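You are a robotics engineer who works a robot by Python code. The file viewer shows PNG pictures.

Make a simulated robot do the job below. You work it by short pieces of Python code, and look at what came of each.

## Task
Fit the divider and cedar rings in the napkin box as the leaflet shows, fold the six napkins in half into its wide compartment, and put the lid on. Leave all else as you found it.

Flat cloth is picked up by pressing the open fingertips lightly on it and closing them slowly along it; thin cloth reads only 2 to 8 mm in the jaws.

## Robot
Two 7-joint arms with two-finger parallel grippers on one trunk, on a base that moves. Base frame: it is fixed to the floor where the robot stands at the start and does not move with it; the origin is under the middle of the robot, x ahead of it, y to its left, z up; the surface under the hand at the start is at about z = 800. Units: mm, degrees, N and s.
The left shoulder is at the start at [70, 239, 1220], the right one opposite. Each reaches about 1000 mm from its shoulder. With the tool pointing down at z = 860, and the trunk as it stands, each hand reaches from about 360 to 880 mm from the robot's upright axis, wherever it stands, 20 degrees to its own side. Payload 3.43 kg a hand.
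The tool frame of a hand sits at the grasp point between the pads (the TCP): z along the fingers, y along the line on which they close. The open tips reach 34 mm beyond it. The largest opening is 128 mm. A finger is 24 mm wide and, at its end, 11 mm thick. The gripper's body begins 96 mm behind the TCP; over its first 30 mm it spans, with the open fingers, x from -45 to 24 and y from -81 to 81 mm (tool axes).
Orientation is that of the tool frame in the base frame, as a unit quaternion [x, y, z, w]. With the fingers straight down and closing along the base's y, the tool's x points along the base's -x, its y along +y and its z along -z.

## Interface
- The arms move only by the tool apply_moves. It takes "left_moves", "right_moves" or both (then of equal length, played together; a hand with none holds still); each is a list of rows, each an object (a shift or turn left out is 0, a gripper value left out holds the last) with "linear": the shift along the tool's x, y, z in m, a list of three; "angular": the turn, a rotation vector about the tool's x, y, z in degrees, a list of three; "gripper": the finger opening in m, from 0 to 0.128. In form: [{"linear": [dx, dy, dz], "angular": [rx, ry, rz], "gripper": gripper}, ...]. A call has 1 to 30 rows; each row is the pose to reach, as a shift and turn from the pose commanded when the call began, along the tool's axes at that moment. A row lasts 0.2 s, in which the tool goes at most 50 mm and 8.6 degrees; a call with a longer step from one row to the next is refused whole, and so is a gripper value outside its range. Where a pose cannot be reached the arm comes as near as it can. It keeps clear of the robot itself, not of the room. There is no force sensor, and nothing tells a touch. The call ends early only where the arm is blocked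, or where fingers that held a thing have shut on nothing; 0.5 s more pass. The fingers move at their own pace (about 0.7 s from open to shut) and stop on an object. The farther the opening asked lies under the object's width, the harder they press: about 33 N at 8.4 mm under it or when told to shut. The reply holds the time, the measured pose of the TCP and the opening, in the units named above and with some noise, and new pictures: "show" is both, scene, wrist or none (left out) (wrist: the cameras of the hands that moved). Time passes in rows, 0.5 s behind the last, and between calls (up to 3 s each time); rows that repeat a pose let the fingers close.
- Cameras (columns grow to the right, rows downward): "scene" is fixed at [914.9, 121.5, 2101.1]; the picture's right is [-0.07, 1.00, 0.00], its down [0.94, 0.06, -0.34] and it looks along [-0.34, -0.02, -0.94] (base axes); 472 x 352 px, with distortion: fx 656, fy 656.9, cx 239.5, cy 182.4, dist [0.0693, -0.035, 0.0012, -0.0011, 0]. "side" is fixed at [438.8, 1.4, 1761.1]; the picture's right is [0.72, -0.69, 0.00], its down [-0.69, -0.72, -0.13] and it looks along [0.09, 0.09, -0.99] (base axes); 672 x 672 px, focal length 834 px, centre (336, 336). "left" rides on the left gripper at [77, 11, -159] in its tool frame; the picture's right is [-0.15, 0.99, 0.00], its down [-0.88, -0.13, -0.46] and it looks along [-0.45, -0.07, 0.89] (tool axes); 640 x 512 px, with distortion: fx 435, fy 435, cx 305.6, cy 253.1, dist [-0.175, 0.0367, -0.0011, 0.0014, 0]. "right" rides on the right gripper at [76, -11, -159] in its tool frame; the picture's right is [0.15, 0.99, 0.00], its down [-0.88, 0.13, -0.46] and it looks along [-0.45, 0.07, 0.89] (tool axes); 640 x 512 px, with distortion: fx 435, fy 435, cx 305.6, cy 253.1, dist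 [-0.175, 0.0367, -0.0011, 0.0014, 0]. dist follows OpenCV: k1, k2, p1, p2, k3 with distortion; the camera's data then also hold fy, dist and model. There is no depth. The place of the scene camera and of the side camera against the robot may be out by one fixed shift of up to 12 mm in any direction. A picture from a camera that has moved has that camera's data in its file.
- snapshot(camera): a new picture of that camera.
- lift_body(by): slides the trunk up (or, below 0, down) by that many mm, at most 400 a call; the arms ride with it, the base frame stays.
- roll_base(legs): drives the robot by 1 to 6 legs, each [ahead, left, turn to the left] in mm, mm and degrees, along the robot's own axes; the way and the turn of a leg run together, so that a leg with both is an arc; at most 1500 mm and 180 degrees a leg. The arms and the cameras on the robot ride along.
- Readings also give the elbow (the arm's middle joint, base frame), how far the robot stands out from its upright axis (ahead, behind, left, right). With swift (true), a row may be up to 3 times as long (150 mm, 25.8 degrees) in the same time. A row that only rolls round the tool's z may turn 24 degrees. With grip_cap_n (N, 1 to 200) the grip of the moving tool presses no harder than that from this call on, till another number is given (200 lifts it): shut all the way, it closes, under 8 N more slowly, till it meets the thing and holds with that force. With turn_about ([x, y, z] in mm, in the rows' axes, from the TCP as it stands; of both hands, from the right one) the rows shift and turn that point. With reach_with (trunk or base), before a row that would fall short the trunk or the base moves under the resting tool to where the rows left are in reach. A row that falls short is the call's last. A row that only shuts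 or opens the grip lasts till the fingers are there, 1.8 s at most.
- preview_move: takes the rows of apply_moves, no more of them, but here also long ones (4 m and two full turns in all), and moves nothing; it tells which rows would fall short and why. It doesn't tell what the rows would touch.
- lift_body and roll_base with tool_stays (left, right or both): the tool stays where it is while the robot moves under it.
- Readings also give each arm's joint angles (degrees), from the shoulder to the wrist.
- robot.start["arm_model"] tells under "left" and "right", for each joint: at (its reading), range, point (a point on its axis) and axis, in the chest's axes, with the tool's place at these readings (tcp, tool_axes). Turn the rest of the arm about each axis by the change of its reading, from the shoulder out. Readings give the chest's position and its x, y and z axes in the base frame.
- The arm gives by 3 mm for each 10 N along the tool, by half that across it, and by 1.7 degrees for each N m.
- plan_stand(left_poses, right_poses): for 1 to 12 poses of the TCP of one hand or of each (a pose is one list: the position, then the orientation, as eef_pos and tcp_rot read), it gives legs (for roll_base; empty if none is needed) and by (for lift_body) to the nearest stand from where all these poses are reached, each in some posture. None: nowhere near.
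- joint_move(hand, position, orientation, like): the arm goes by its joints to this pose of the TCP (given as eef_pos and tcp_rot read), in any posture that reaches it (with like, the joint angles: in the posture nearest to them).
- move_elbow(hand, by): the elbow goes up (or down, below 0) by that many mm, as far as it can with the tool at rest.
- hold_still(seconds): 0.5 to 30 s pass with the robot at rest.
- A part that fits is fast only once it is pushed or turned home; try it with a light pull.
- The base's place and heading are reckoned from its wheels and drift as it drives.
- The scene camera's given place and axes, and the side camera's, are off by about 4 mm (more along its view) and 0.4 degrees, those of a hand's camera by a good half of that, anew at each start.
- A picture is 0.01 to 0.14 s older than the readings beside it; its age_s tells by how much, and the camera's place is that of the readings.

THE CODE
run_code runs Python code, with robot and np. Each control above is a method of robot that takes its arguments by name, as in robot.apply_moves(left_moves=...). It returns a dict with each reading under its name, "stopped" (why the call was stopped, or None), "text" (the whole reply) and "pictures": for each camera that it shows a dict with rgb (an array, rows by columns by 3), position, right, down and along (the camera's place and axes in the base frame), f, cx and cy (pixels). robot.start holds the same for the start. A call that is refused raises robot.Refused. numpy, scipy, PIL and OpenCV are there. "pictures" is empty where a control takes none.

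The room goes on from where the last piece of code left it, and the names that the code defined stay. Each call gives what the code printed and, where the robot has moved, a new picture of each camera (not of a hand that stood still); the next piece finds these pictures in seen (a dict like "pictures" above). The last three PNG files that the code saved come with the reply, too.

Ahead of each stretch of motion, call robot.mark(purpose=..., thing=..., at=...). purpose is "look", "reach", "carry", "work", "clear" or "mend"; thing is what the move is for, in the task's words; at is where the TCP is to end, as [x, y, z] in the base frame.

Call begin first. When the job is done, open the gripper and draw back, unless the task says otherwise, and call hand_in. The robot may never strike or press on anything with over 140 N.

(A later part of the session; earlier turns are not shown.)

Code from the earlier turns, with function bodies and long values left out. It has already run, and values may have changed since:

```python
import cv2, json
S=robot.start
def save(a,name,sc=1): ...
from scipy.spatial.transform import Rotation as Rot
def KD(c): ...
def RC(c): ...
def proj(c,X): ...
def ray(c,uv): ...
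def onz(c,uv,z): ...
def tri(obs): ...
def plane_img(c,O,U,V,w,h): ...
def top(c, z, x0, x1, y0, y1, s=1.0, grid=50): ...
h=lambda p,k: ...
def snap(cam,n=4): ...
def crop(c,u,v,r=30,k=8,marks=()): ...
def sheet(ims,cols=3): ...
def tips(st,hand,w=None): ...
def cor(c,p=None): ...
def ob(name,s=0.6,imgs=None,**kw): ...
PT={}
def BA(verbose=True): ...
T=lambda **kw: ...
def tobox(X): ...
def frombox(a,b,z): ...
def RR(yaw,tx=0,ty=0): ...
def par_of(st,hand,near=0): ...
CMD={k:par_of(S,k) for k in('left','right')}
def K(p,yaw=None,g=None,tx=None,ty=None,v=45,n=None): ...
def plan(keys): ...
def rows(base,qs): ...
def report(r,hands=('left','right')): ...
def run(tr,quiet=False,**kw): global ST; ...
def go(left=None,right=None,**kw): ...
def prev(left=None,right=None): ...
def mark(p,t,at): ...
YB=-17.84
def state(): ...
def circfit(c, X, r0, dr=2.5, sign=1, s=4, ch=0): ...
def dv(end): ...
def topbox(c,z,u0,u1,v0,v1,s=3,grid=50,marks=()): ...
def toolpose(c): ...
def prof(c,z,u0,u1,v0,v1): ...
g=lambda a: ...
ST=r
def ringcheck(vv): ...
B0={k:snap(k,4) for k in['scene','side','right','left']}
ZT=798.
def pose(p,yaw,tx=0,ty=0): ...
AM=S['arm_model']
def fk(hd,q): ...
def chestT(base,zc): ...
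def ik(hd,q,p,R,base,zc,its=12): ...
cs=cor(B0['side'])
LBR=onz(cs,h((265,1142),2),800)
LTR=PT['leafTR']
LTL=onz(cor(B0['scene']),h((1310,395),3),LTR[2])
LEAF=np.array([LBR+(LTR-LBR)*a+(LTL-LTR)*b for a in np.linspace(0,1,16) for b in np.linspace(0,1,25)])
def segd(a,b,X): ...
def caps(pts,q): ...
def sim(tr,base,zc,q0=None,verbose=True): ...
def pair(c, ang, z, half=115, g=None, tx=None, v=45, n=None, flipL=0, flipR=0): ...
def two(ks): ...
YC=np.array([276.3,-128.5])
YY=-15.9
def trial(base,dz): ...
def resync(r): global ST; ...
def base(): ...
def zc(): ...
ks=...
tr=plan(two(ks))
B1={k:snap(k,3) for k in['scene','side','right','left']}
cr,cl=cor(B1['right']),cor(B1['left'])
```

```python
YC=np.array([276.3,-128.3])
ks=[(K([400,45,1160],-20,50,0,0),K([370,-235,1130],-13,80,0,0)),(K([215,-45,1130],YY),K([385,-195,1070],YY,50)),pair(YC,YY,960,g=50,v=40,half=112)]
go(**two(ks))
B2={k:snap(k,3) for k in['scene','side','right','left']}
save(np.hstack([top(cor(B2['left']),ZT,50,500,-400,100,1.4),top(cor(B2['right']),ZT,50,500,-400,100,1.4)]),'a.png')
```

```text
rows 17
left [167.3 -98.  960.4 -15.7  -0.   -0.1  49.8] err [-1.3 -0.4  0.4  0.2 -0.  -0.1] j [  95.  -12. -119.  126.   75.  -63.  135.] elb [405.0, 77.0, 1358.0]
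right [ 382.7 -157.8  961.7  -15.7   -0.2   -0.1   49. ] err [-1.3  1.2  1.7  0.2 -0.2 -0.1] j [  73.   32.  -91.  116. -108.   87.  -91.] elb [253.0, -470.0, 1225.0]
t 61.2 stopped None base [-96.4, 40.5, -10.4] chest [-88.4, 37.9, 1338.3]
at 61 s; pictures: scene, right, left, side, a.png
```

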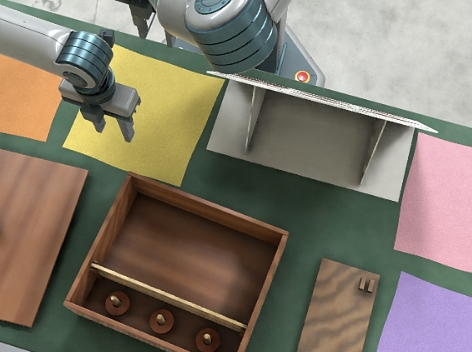

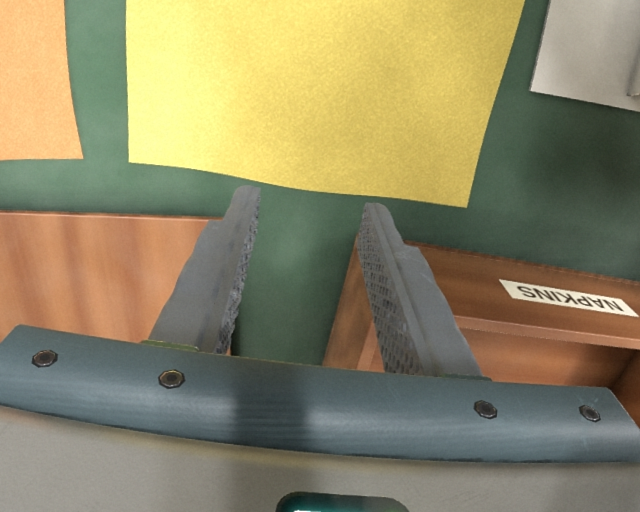

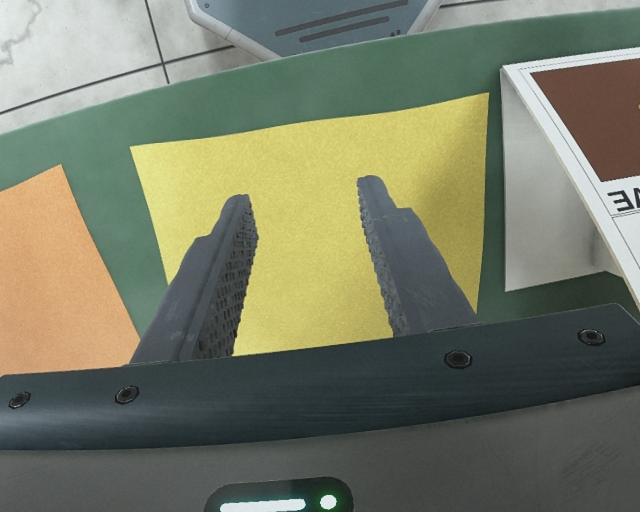

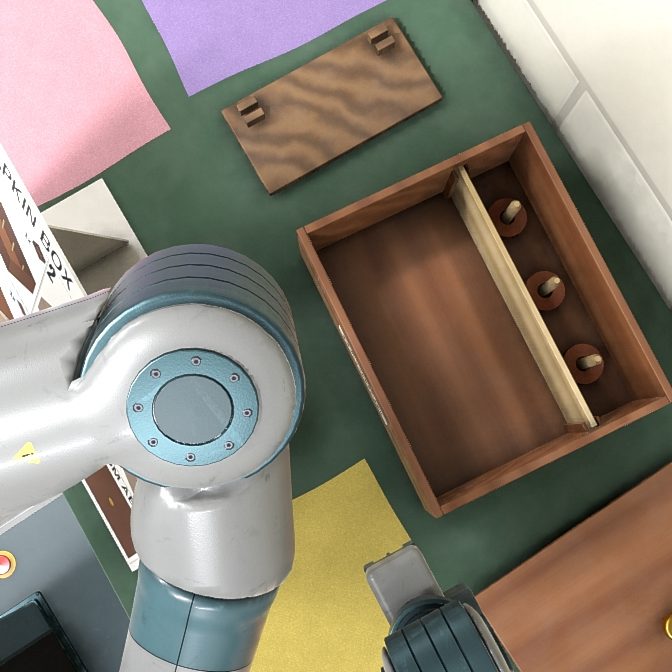

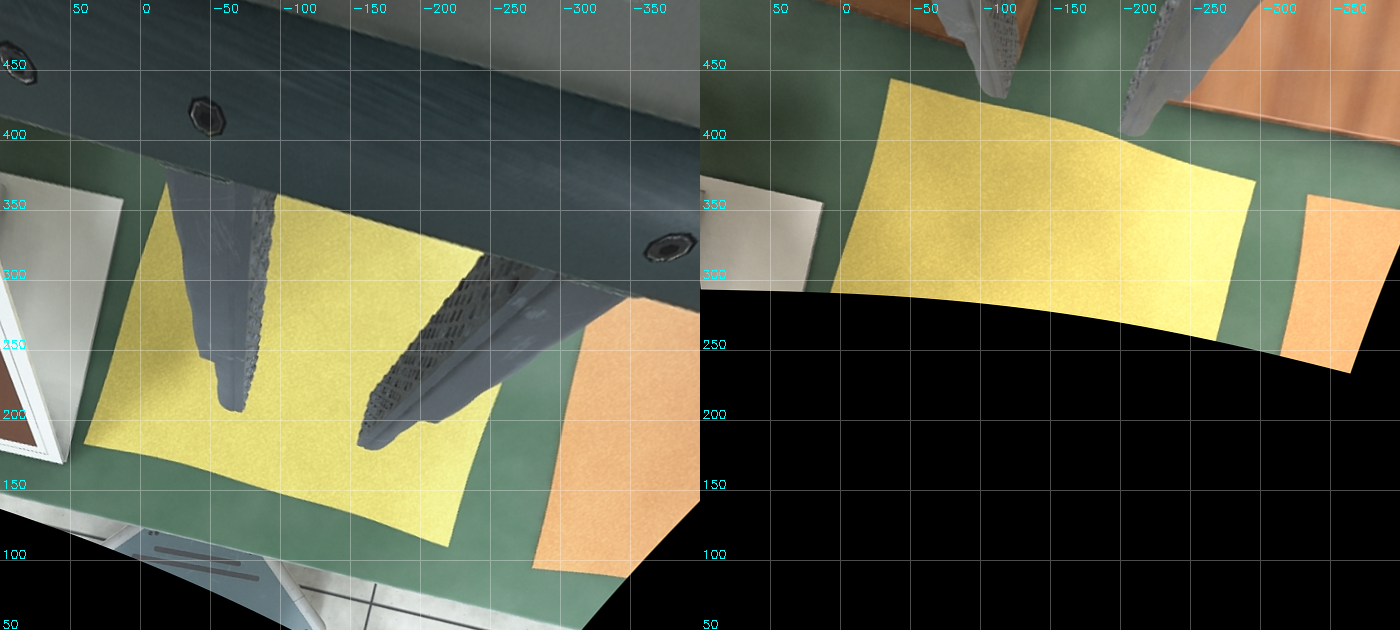

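```python
for hd in('left','right'): print(toolpose(B2[hd])-CMD[hd][:6])
YC=np.array([277.3,-128.2])
go(**two([pair(YC,YY,850,half=112,v=35),pair(YC,YY,833,half=112,v=6)]))
def settle():
    o={hd:snap(hd,2) for hd in('left','right')}
    for hd in o: print(hd,'settled err',toolpose(o[hd])-CMD[hd][:6],'z',toolpose(o[hd])[2].round(1))
    return o
B3=settle()
```

```text
[-1.6 -0.3  0.5  0.1 -0.  -0.1]
[-1.2  1.1  1.8  0.1 -0.2 -0.1]
rows 7
left [168.4 -98.1 835.1 -15.7  -0.   -0.2  49.8] err [-1.2 -0.6  2.1  0.2 -0.  -0.2] j [  74.   -8. -125.  115.   60.  -70.  128.] elb [396.0, 110.0, 1206.0]
right [ 383.4 -156.9  836.   -15.7   -0.4   -0.1   49. ] err [-1.6  2.   3.   0.2 -0.4 -0.1] j [  63.   30.  -97.  105. -119.   77.  -95.] elb [238.0, -451.0, 1161.0]
t 62.9 stopped None base [-96.4, 40.5, -10.4] chest [-88.6, 38.2, 1339.6]
left settled err [-1.4 -0.6  2.2  0.1 -0.1 -0.1] z 835.2
right settled err [-1.6  1.9  3.   0.1 -0.3 -0.1] z 836.0
at 63 s; pictures: scene, right, left, side
```

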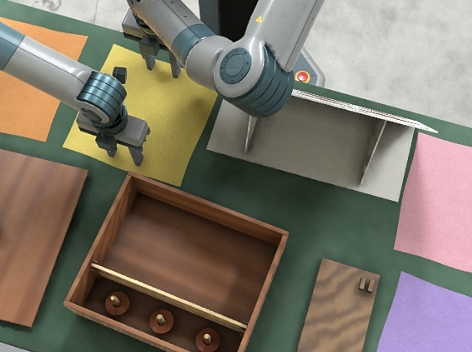

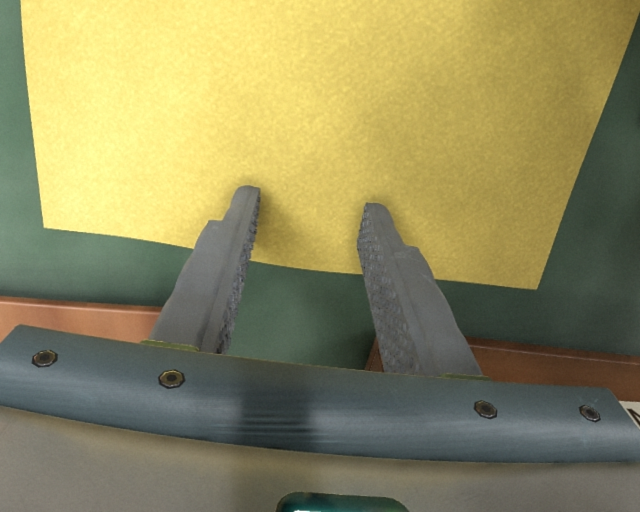

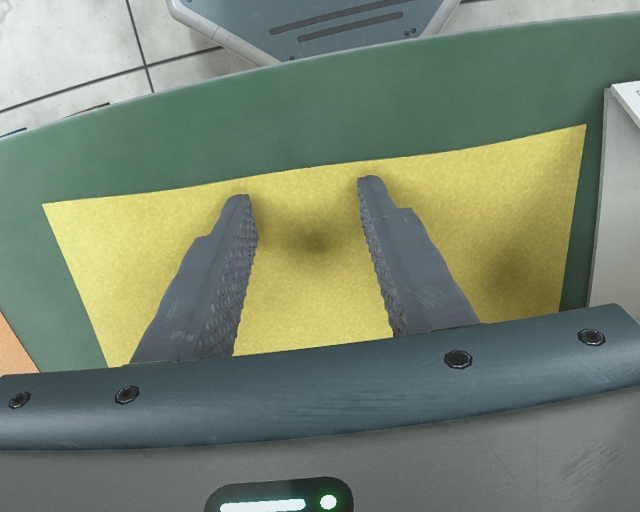

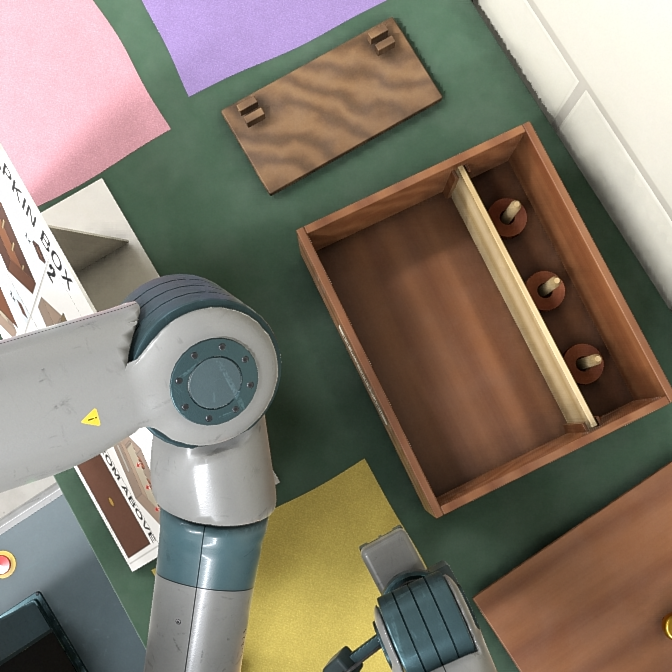

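```python
def gripseq(vals,hands=('left','right'),dz=0):
    tr={}
    for hd in hands:
        q=np.tile(CMD[hd],(len(vals),1));q[:,6]=vals;q[:,2]+=dz;tr[hd]=q
    return run(tr)
mark('work','yellow napkin',CMD['left'][:3])
gripseq([44,38,32,26,20,14,0,0,0])
```

```text
rows 9
left [168.1 -98.3 835.1 -16.1  -0.1   0.1   1.9] err [-1.5 -0.8  2.1 -0.2 -0.1  0.1] j [  74.   -8. -124.  115.   60.  -70.  127.] elb [397.0, 110.0, 1206.0]
right [ 383.3 -157.1  835.8  -15.7   -0.2   -0.3    0. ] err [-1.7  1.8  2.8  0.2 -0.2 -0.3] j [  63.   30.  -97.  105. -119.   78.  -94.] elb [238.9, -451.0, 1161.0]
t 66.5 stopped None base [-96.4, 40.5, -10.4] chest [-88.9, 38.4, 1339.5]
at 67 s; pictures: scene, right, left, side
```

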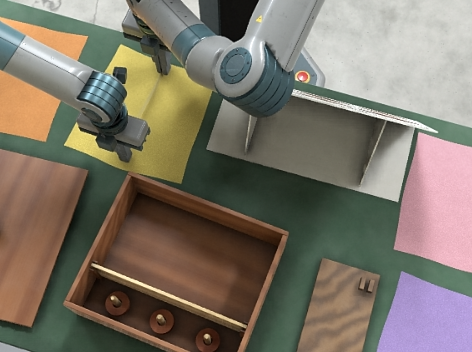

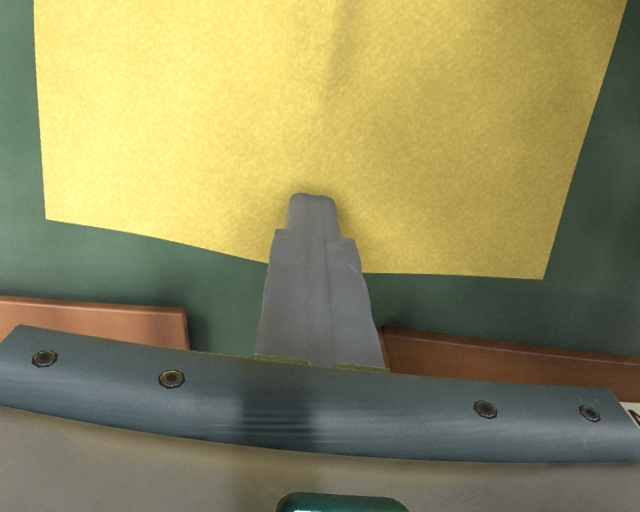

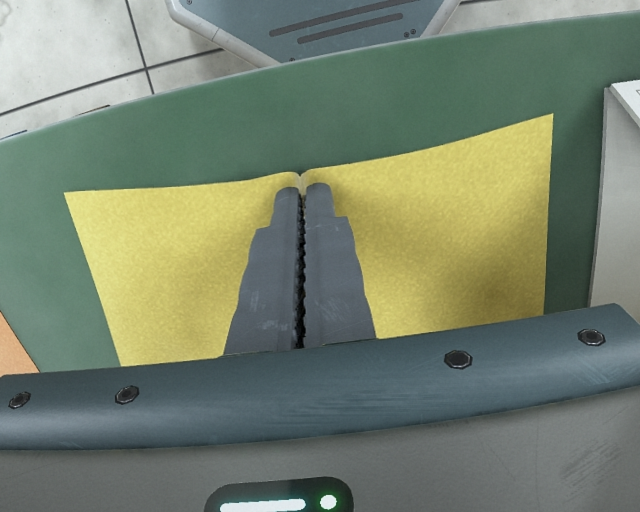

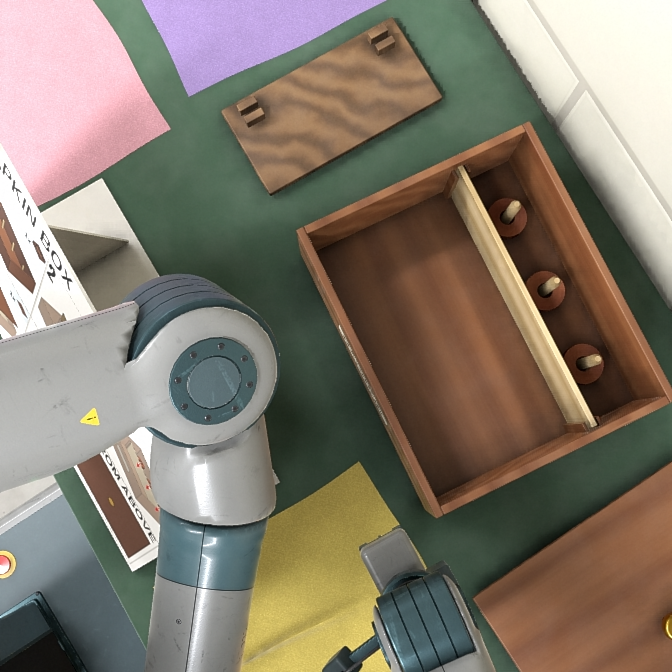

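```python
cr=cor(snap('right',2));a=onz(cr,[(45,220),(544,279)],ZT);print(a,a.mean(0))
p=CMD['right'][:3].copy();p[:2]+=[0.5,-2.5]
mark('mend','yellow napkin',[p[0],p[1],831])
go(right=[K([p[0],p[1],842],g=10,n=1),K([p[0],p[1],842],g=50,n=2),K([p[0],p[1],830.5],n=3)])
gripseq([45,40,35,30,25,20,15,0,0,0],hands=['right'])
```

```text
[[ 367.6 -294.5  798. ]
 [ 438.4  -32.8  798. ]] [ 403.  -163.6  798. ]
rows 6
right [ 384.1 -159.1  835.8  -15.7   -0.2   -0.3   49.9] err [-1.4  2.3  5.3  0.2 -0.2 -0.3] j [  63.   30.  -97.  105. -119.   77.  -95.] elb [238.0, -452.0, 1162.0]
t 68.2 stopped None base [-96.4, 40.5, -10.4] chest [-89.3, 38.5, 1339.7]
rows 10
right [ 384.9 -159.1  835.8  -15.7   -0.1   -0.2    1.9] err [-0.6  2.3  5.3  0.2 -0.1 -0.2] j [  63.   30.  -97.  105. -119.   77.  -95.] elb [238.0, -452.0, 1162.0]
t 72.2 stopped None base [-96.4, 40.5, -10.4] chest [-89.4, 38.7, 1339.5]
at 72 s; pictures: scene, side
```

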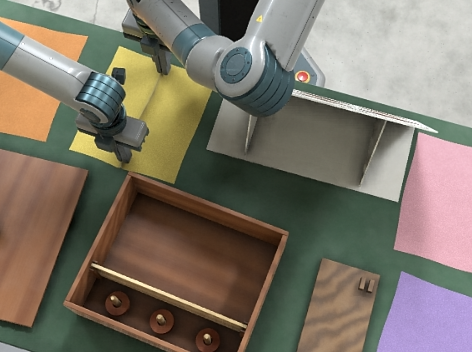

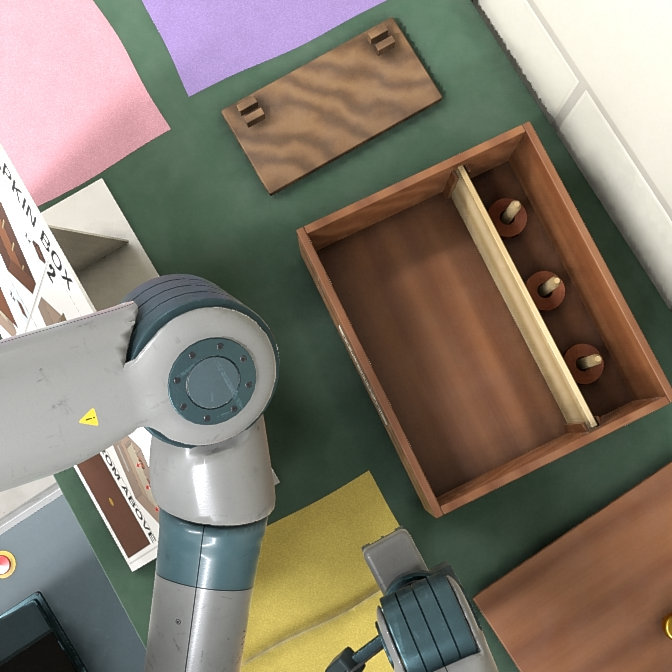

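```python
CMD['left'][:3]+=[-1.4,-0.5,0.5];CMD['right'][:3]+=[-1.2,1.6,1.6]
G={k:snap(k,2) for k in('left','right')}
def pairinfo():
    a,b=CMD['left'][:3],CMD['right'][:3];d=b-a
    return (a+b)/2,np.degrees(np.arctan2(d[1],d[0])),np.linalg.norm(d[:2])/2
c0,a0,h0=pairinfo();print(c0,a0,h0)
mark('work','yellow napkin',[*CMD['left'][:2],1000])
go(**two([pair(c0,a0,870,half=h0,v=13),pair(c0,a0,1000,half=h0,v=26)]))
save(np.hstack([G['left']['rgb'],G['right']['rgb']]),'a.png')
```

```text
[ 276.2 -128.9  832.8] -15.94917542388973 112.39144269768087
rows 8
left [ 167.9  -97.7 1000.1  -16.    -0.1    0.1    1.9] err [-0.3  0.3  0.1 -0.  -0.1  0.1] j [  89.   -7. -108.  128.   78.  -76.  131.] elb [419.0, 109.0, 1324.0]
right [ 383.5 -159.7  999.9  -15.7   -0.1    0.     1.9] err [-0.8  0.1 -0.1  0.2 -0.1  0. ] j [  76.   33.  -89.  117. -104.   89.  -90.] elb [258.0, -473.0, 1249.0]
t 74.3 stopped None base [-96.4, 40.5, -10.4] chest [-88.4, 38.0, 1339.3]
at 75 s; pictures: scene, right, left, side, a.png
```

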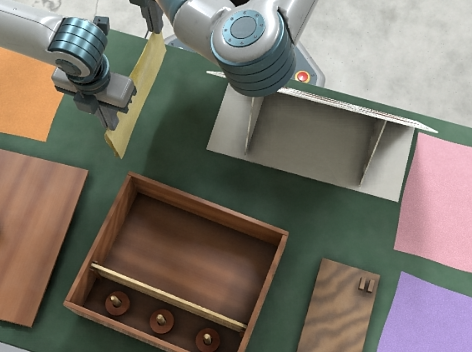

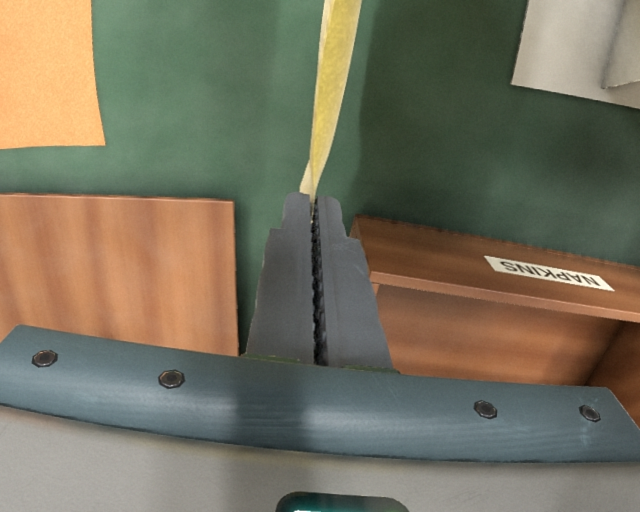

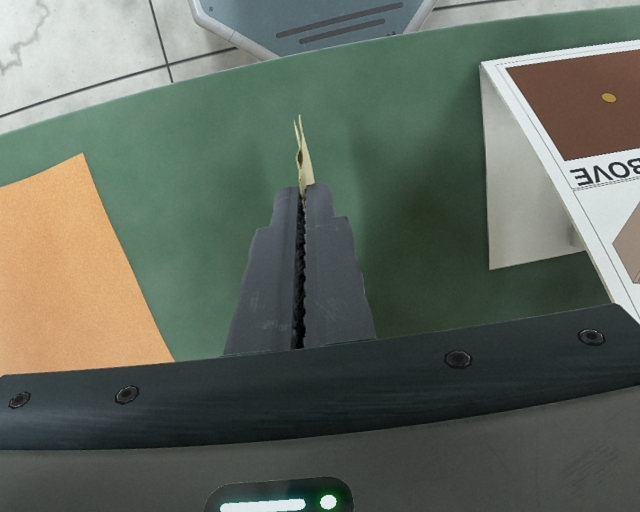

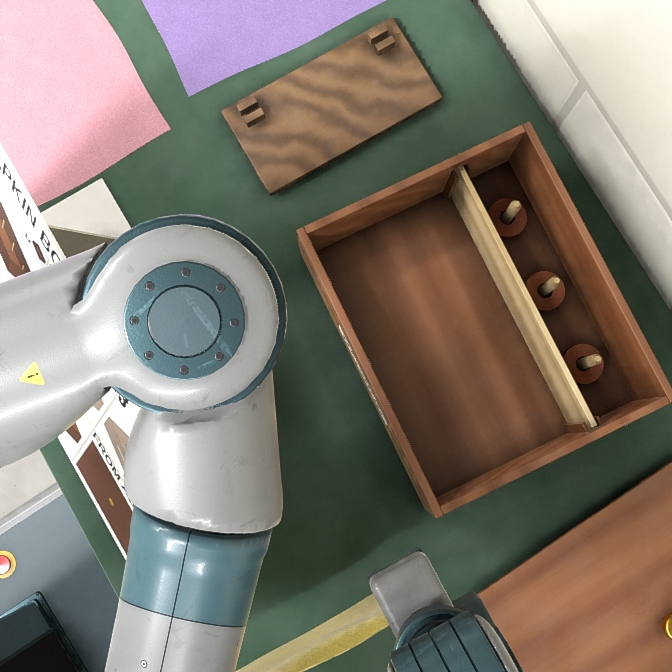

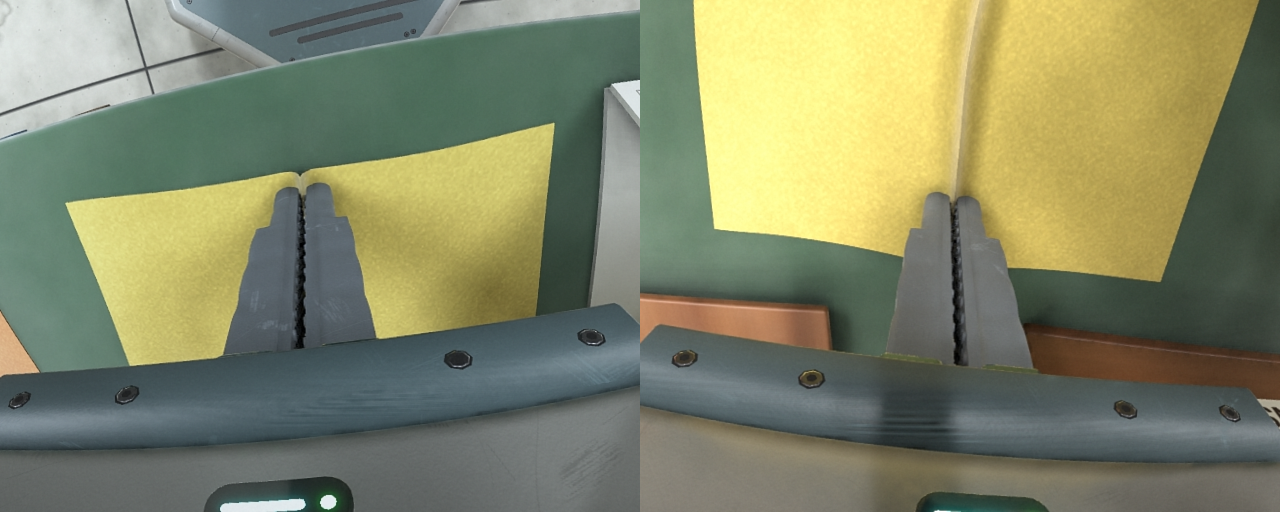

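```python
for hd,uvs in(('left',[(66,203),(554,123)]),('right',[(74,229),(522,281)])):
    c=cor(G[hd]);tp=toolpose(G[hd]);print(hd,RR(*tp[3:]).inv().apply(onz(c,uvs,ZT)-tp[:3]))
a=snap('left',2);c=cor(a);tp=toolpose(a);R=RR(*tp[3:]);o=R.inv().apply(c['position']-tp[:3])
for uv in[(275,200),(331,195),(270,226),(257,229),(346,217),(243,275),(359,275),(234,315),(224,353),(376,339)]:
    d=R.inv().apply(ray(c,uv));print(uv,o+d*(12-o[0])/d[0])
cs=cor(snap('scene',2));print(tri([(c,(299,114)),(cs,(164,48))]))
ks=[pair([345,-165],-30,1060,half=h0),pair([470,-185],-70,1075,half=h0),pair(frombox(-20,-15,0),YB-86,1075,half=h0),pair(frombox(38,0,0),YB-90,1040,half=h0,v=30),pair(frombox(38,0,0),YB-90,975,half=h0,v=30)]
sim(plan(two(ks+[pair(frombox(-100,0,0),YB-90,850,half=h0)])),base(),zc());prev(**two(ks+[pair(frombox(-100,0,0),YB-90,850,half=h0)]))
```

```text
left [[  21.5 -118.7   36.9]
 [  25.2  120.7   37.5]]
right [[ -24.6 -120.    37.5]
 [ -21.8  121.7   38.3]]
(275, 200) [ 12.  -11.5  19.1]
(331, 195) [12.  12.6 15.3]
(270, 226) [ 12.  -11.5  -8.8]
(257, 229) [ 12.  -16.4  -9.9]
(346, 217) [ 12.   16.8 -10.3]
(243, 275) [ 12.  -17.2 -43.8]
(359, 275) [ 12.   17.  -52.6]
(234, 315) [ 12.  -16.9 -64.7]
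(224, 353) [ 12.  -17.1 -79.9]
(376, 339) [ 12.   17.8 -81.2]
(array([142.8, -93.4, 848. ]), [2.4, 2.4])
 left: err 0@19 leaf 103(part 6)@5 jmargin 18(j4)@0 end [  78.   30. -110.   79.   83.  -62.  -44.] elb [ 416.   378.6 1245.1]
 right: err 0@19 leaf 152(part 4)@26 jmargin 21(j6)@13 end [  66.   12.  -91.   76. -111.   78.  -17.] elb [ 297.6 -337.9 1166. ]
 mutual 43@5 of 27
27 every row is in reach
at 75 s; pictures: scene, side
```

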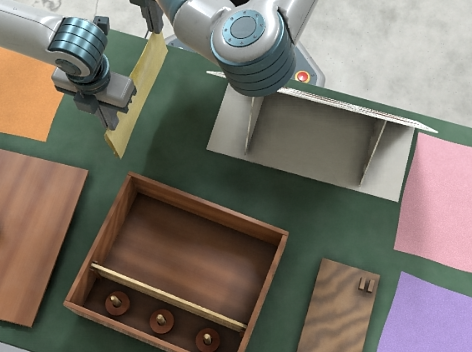

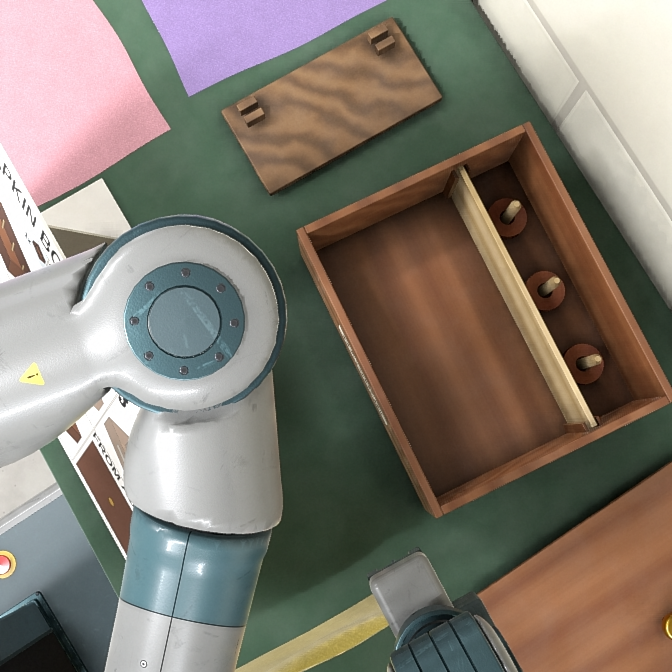

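```python
mark('carry','yellow napkin',frombox(-84,h0,850))
ks=[pair([345,-165],-30,1060,half=h0,v=35),pair([470,-185],-70,1075,half=h0,v=35),pair(frombox(-20,-15,0),YB-86,1080,half=h0,v=35),pair(frombox(28,0,0),YB-90,1055,half=h0,v=20),pair(frombox(37,0,0),YB-90,978,half=h0,v=22)]
go(**two(ks))
```

```text
rows 25
left [ 708.3   86.6  978.4 -107.6    0.     0.2    1.9] err [0.2 0.9 0.4 0.3 0.  0.2] j [  85.   18. -101.   53.   94.  -76.  -63.] elb [445.0, 294.0, 1294.0]
right [ 638.4 -128.5  978.8 -108.    -0.2    0.3    1.9] err [-0.8 -0.3  0.8 -0.1 -0.2  0.3] j [  78.    7.  -85.   54. -102.   85.  -35.] elb [343.0, -303.0, 1252.0]
t 81.9 stopped None base [-96.4, 40.5, -10.4] chest [-85.9, 39.8, 1338.3]
at 82 s; pictures: scene, right, left, side
```

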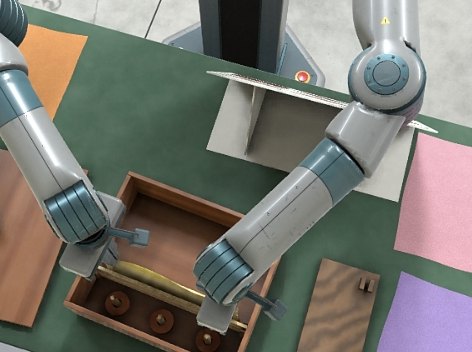

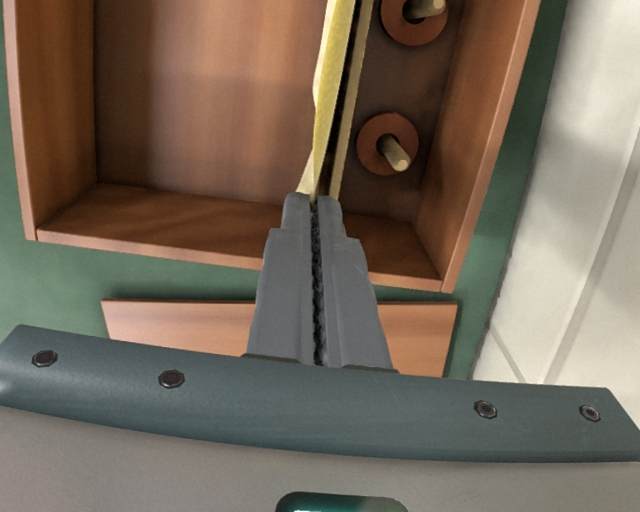

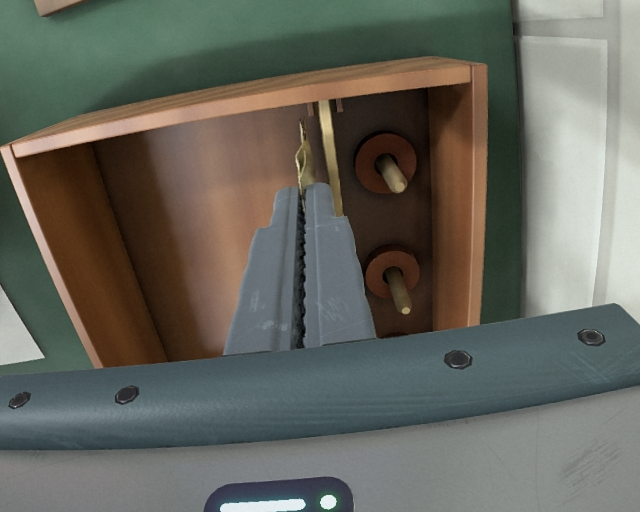

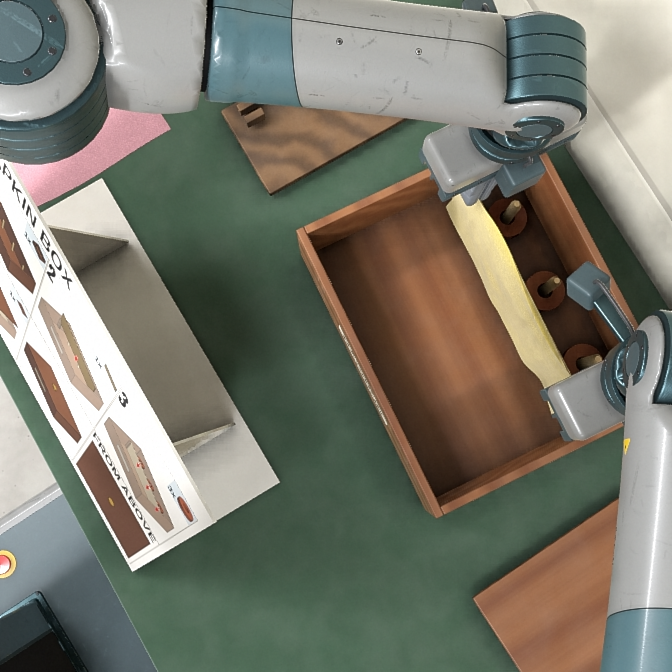

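```python
ZF=843.6
def laykeys(half,zs,u0=34,L=119,sgn=-1,v0=0,yaw=None,fr=None):
    fr=fr or frombox;yaw=YB-90 if yaw is None else yaw
    pts=[(0,L-1),(18,L-11),(38,L-28),(58,L-48),(78,L-69),(98,L-90),(L-7,13),(L-1,7)]
    return [pair(fr(u0+sgn*s,v0,0),yaw,zs+hh,half=half,v=16) for s,hh in pts]
mark('work','yellow napkin',frombox(-84,h0,850))
go(**two(laykeys(h0,ZF)))
```

```text
rows 15
left [ 592.2  123.9  850.5 -107.6   -0.1    0.2    1.9] err [-0.7  1.1 -0.1  0.3 -0.1  0.2] j [  78.   29. -109.   79.   83.  -63.  -44.] elb [422.0, 375.0, 1244.0]
right [ 522.9  -91.1  851.  -107.8   -0.1    0.1    1.9] err [-1.2  0.1  0.4  0.  -0.1  0.1] j [  67.   13.  -91.   76. -111.   78.  -17.] elb [304.0, -342.0, 1170.0]
t 85.7 stopped None base [-96.4, 40.5, -10.4] chest [-87.1, 40.4, 1338.6]
at 86 s; pictures: scene, right, left, side
```

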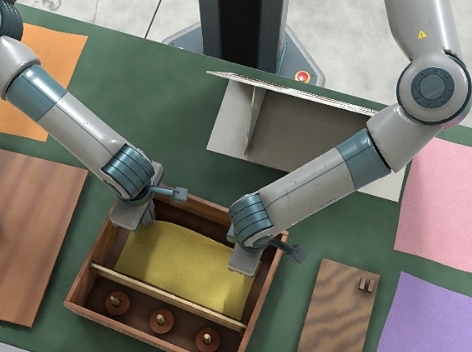

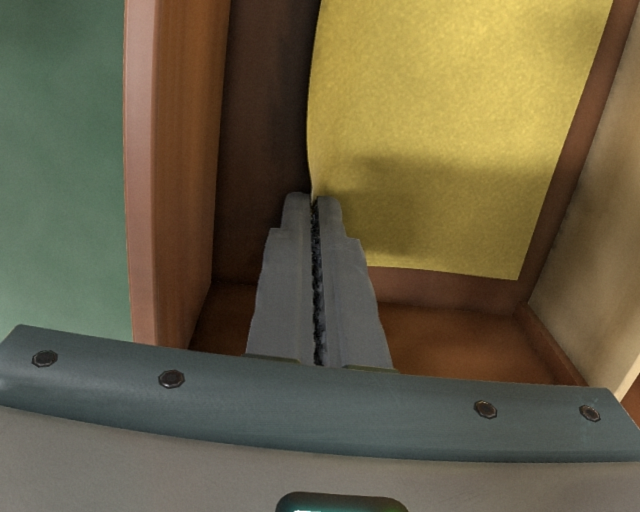

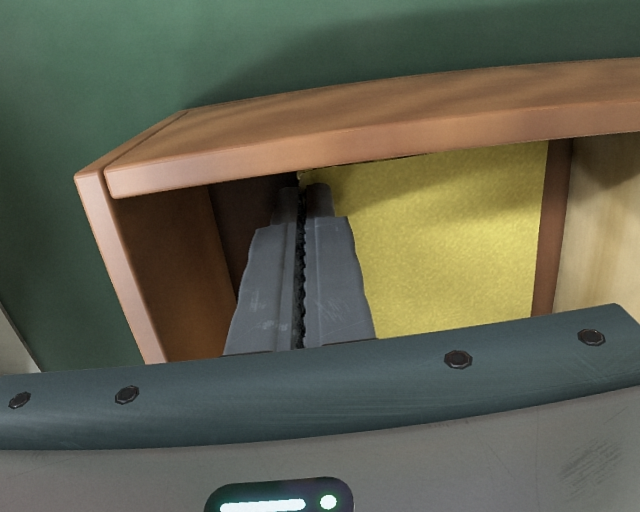

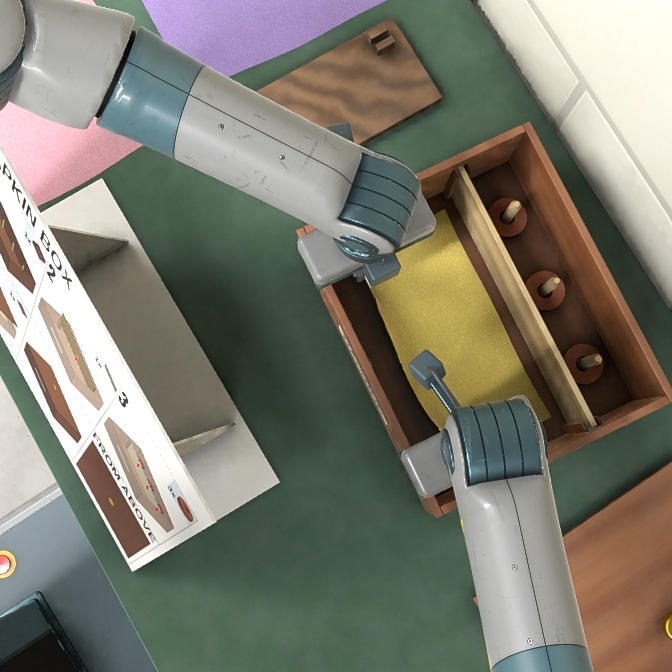

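```python
mark('clear','yellow napkin',frombox(-95,h0,980))
go(**two([pair(frombox(-84,0,0),YB-90,ZF+7,half=h0,g=14,n=1),pair(frombox(-101,0,0),YB-90,ZF+9,half=h0,v=9),pair(frombox(-101,0,0),YB-90,ZF+45,half=h0,v=20),pair(frombox(-90,0,0),YB-90,985,half=h0,g=30,v=40)]))
def boxview(z=808):
    D={k:snap(k,2) for k in('side','scene','left','right')}
    save(sheet([topbox(cor(D[k]),z,-160,70,-180,180,1.9,50) for k in D],2),'a.png');return D
D=boxview()
```

```text
rows 8
left [ 586.8  125.9  985.  -107.7   -0.3   -0.1   30.1] err [-0.4  1.2  0.   0.2 -0.3 -0.1] j [  89.   34. -106.   90.   89.  -73.  -41.] elb [422.0, 410.0, 1323.0]
right [ 516.8  -89.6  986.1 -107.8   -0.2    0.1   30.2] err [-1.5 -0.3  1.1  0.  -0.2  0.1] j [  76.   16.  -87.   88. -104.   89.  -11.] elb [319.0, -368.0, 1238.0]
t 88.4 stopped None base [-96.4, 40.5, -10.4] chest [-86.6, 40.1, 1335.6]
at 88 s; pictures: scene, right, left, side, a.png
```

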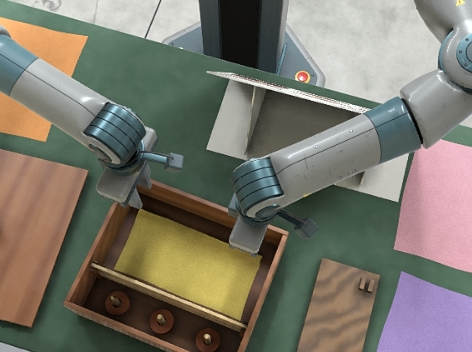

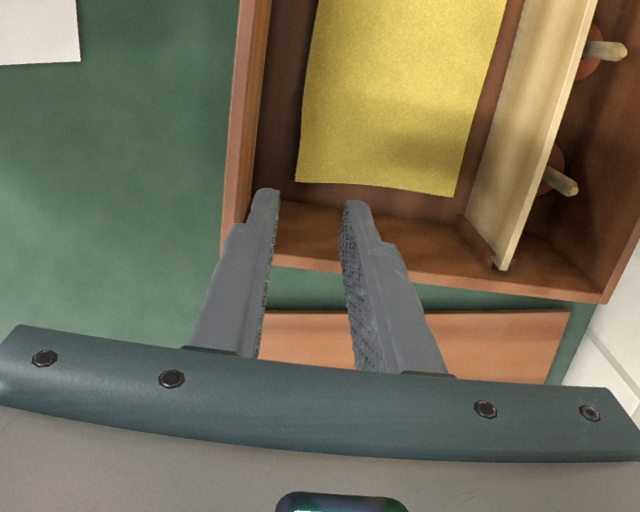

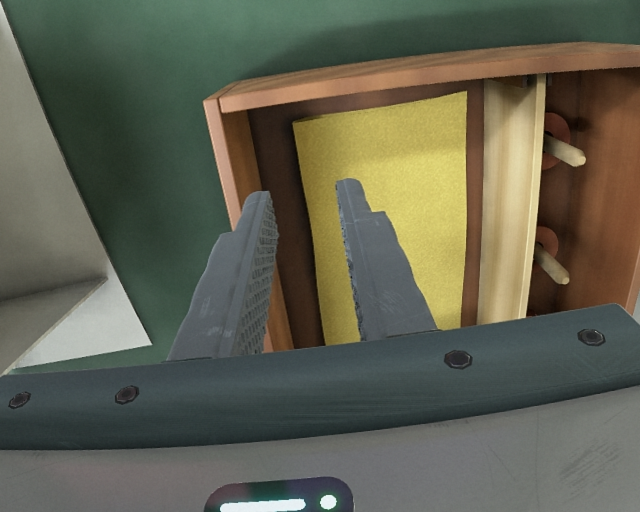

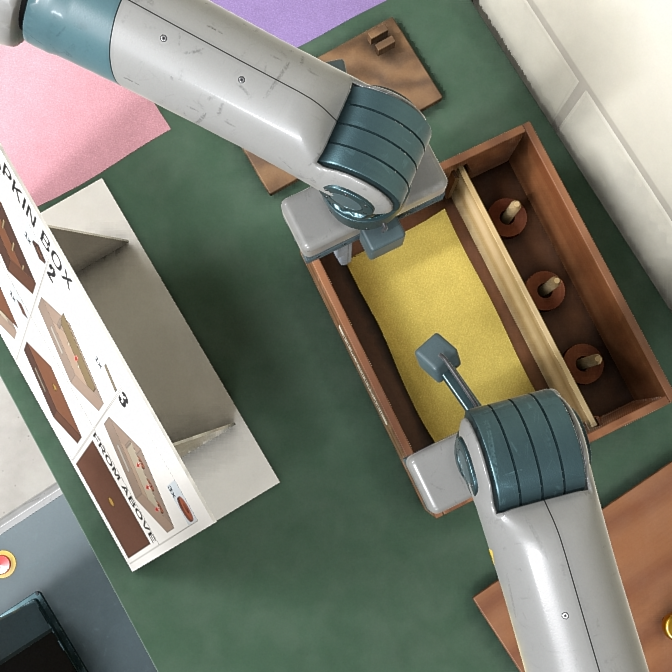

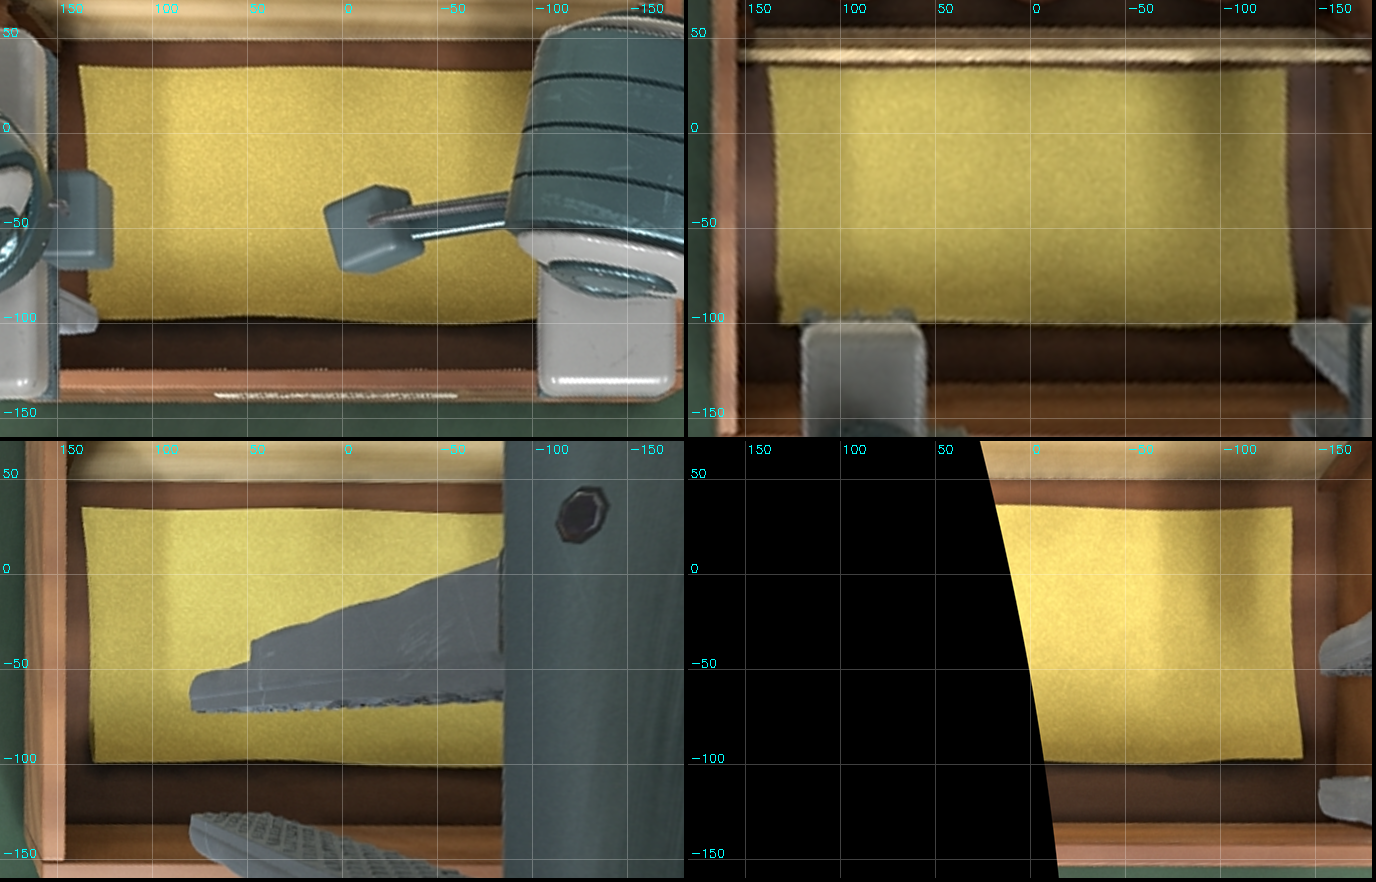

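```python
OC=np.array([201.,-441]);OA=-100.9
ks=[pair([430,-190],-105,1020,half=112,g=50),pair(OC+[15,20],OA,1000,half=112),pair(OC,OA,940,half=112,v=30)]
full=ks+[pair(OC,OA,832,half=112),pair(OC,OA,1000,half=112),pair([400,-250],-105,1075,half=112),pair(frombox(20,0,0),YB-90,1075,half=112)]
sim(plan(two(ks+full[3:4])),base(),zc());sim(plan(two(full)),base(),zc());prev(**two(full[:4]));prev(**two(full))
```

```text
left: err 48@19 leaf 5(part 1)@19 jmargin 0(j2)@13 end [  61.  -23. -105.   65.   67.  -78.    6.] elb [ 303.4    9.9 1145.2]
 right: err 0@8 leaf 148(part 4)@0 jmargin 20(j4)@11 end [  57.   81.  -99.  109. -111.   53.  -54.] elb [ -71.2 -634.  1278.8]
 mutual 49@8 of 20
 left: err 47@19 leaf 5(part 1)@19 jmargin 0(j2)@13 end [ 84.  21. -80.  59.  81. -94. -61.] elb [ 437.9  313.5 1295.4]
 right: err 0@39 leaf 148(part 4)@0 jmargin 20(j4)@28 end [ 85.   8. -83.  58. -98.  92. -33.] elb [ 342.4 -310.8 1301.1]
 mutual 49@8 of 42
20 left hand would fall short: row 15, 16, 17, 18, 19, 20 (row 15: the arm would meet the robot's body; short by 7.0 mm and 0.0 degrees; no clear posture reaches the last pose from here; it does with the base -71.0 mm ahead and -71.0 to the left; it does with the tool turned by [-15.0, 3.0, 0.0] degrees about the base axes; with reach_with the robot looks for a place from which the rows are in reach)
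42 left hand would fall short: row 11, 12, 13, 14, 15, 16, 17, 18, 19 (row 11: the arm would meet the robot's body; short by 7.0 mm and 0.0 degrees; another posture of the arm reaches the last pose; with reach_with the robot looks for a place from which the rows are in reach)
at 88 s; pictures: scene, side
```

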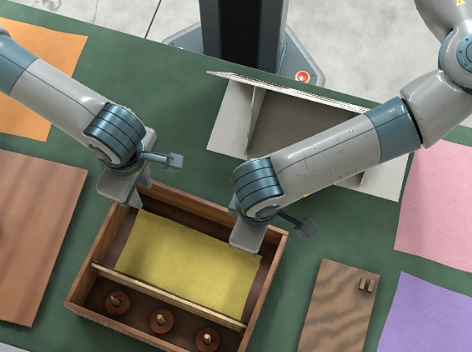

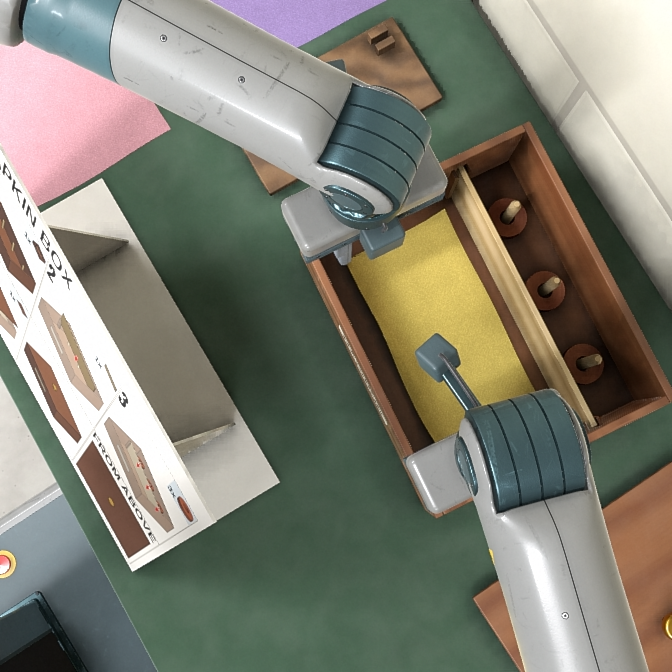

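```python
def trial(b,ksf,dz=0):
    sv={k:v_.copy() for k,v_ in CMD.items()};b0=base()
    try:
        Rz=Rot.from_euler('z',b[2]-b0[2],degrees=True)
        for hd in CMD: CMD[hd][:3]=Rz.apply(CMD[hd][:3]-[b0[0],b0[1],0])+[b[0],b[1],dz];CMD[hd][3]+=b[2]-b0[2]
        print(b,dz,'hands',CMD['left'][:3],CMD['right'][:3]);return sim(plan(two(ksf)),np.array(b,float),zc()+dz)
    finally: CMD.update(sv)
full=[pair(OC+[15,20],OA,1000,half=112),pair(OC,OA,940,half=112,v=30),pair(OC,OA,832,half=112),pair(OC,OA,1000,half=112),pair([400,-250],-105,1075,half=112),pair(frombox(28,0,0),YB-90,1075,half=112),pair(frombox(36,0,0),YB-90,965,half=112),pair(frombox(-100,0,0),YB-90,850,half=112)]
for b in[(-70,-150,-10),(-70,-190,-5),(-60,-160,-14),(-80,-230,0)]: trial(b,full)
```

```text
(-70, -150, -10) 0 hands [613.  -61.1 985. ] [ 545.6 -275.5  985. ]
 left: err 0@12 leaf 98(part 2)@48 jmargin 16(j2)@17 end [  75.   51. -107.   88.   80.  -61.  -57.] elb [ 368.3  334.7 1252.1]
 right: err 36@23 leaf 152(part 4)@48 jmargin 0(j4)@9 end [  67.   -8.  -96.   64. -110.   78.   -6.] elb [ 349.2 -372.5 1167.6]
 mutual 49@7 of 49
(-70, -190, -5) 0 hands [602.7 -41.9 985. ] [ 554.2 -261.4  985. ]
 left: err 0@41 leaf 89(part 2)@49 jmargin 16(j2)@18 end [  75.   48. -106.   83.   82.  -62.  -64.] elb [ 342.4  309.2 1247.2]
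 right: err 87@24 leaf 152(part 4)@49 jmargin 0(j4)@9 end [  67.   -7.  -96.   64. -110.   78.   -2.] elb [ 367.8 -382.3 1167. ]
 mutual 49@27 of 50
(-60, -160, -14) 0 hands [ 627.5 -118.9  985. ] [ 545.4 -328.2  985. ]
 left: err 0@12 leaf 106(part 2)@48 jmargin 14(j4)@27 end [  75.   59. -109.   93.   79.  -59.  -55.] elb [ 379.   336.9 1262.3]
 right: err 34@23 leaf 152(part 4)@48 jmargin 0(j4)@10 end [  66.  -14.  -98.   61. -110.   78.   -8.] elb [ 340.8 -367.4 1168.5]
 mutual 48@6 of 49
(-80, -230, 0) 0 hands [577.2 -23.8 985. ] [ 548.1 -246.7  985. ]
 left: err 0@12 leaf 79(part 1)@18 jmargin 18(j4)@26 end [  75.   42. -105.   74.   85.  -63.  -73.] elb [ 313.7  271.5 1240.7]
 right: err 122@24 leaf 152(part 4)@49 jmargin 0(j4)@8 end [  67.   -7.  -95.   61. -109.   78.   -1.] elb [ 373.8 -384.7 1168.6]
 mutual 49@27 of 50
at 88 s; pictures: none, as the robot has not moved
```

```python
full=[pair(OC+[90,50],OA,985,half=112),pair(OC,OA,920,half=112,v=30),pair(OC,OA,832,half=112),pair(OC,OA,960,half=112),pair(OC+[90,60],OA,1040,half=112),pair([420,-230],-105,1075,half=112),pair(frombox(28,0,0),YB-90,1075,half=112),pair(frombox(36,0,0),YB-90,965,half=112),pair(frombox(-100,0,0),YB-90,850,half=112)]
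for b in[(-100,-100,-10.4),(-85,-110,-10.4),(-90,-100,-15),(-75,-90,-16)]: trial(b,full)
```

```text
(-100, -100, -10.4) 0 hands [583.6 -15.8 985. ] [ 514.7 -229.8  985. ]
 left: err 0@18 leaf 84(part 1)@17 jmargin 12(j2)@17 end [  76.   45. -107.   83.   82.  -62.  -56.] elb [ 368.7  340.1 1245.7]
 right: err 0@42 leaf 152(part 4)@47 jmargin 7(j4)@22 end [  67.   -5.  -95.   63. -109.   77.  -12.] elb [ 319.3 -353.  1170.1]
 mutual 49@28 of 48
(-85, -110, -10.4) 0 hands [598.6 -25.8 985. ] [ 529.7 -239.8  985. ]
 left: err 0@39 leaf 91(part 1)@17 jmargin 12(j2)@17 end [  76.   47. -107.   86.   81.  -62.  -55.] elb [ 375.2  344.5 1248. ]
 right: err 0@0 leaf 152(part 4)@47 jmargin 4(j4)@22 end [  67.   -5.  -95.   66. -110.   78.   -9.] elb [ 333.4 -363.1 1167.9]
 mutual 49@28 of 48
(-90, -100, -15) 0 hands [598.2 -70.9 985. ] [ 512.4 -278.7  985. ]
 left: err 0@17 leaf 99(part 1)@16 jmargin 16(j2)@16 end [  76.   52. -108.   89.   81.  -61.  -52.] elb [ 386.4  349.4 1254.9]
 right: err 54@41 leaf 152(part 4)@46 jmargin 0(j2)@41 end [  67.  -10.  -96.   60. -109.   77.  -14.] elb [ 309.7 -345.6 1171. ]
 mutual 48@4 of 47
(-75, -90, -16) 0 hands [613.6 -73.  985. ] [ 524.1 -279.2  985. ]
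 left: err 0@18 leaf 107(part 1)@17 jmargin 14(j2)@17 end [  75.   54. -108.   93.   79.  -61.  -48.] elb [ 402.5  361.3 1256.3]
 right: err 0@44 leaf 152(part 4)@47 jmargin 4(j2)@42 end [  67.   -9.  -97.   64. -109.   78.  -12.] elb [ 319.2 -353.3 1168.8]
 mutual 48@4 of 48
at 88 s; pictures: none, as the robot has not moved
```

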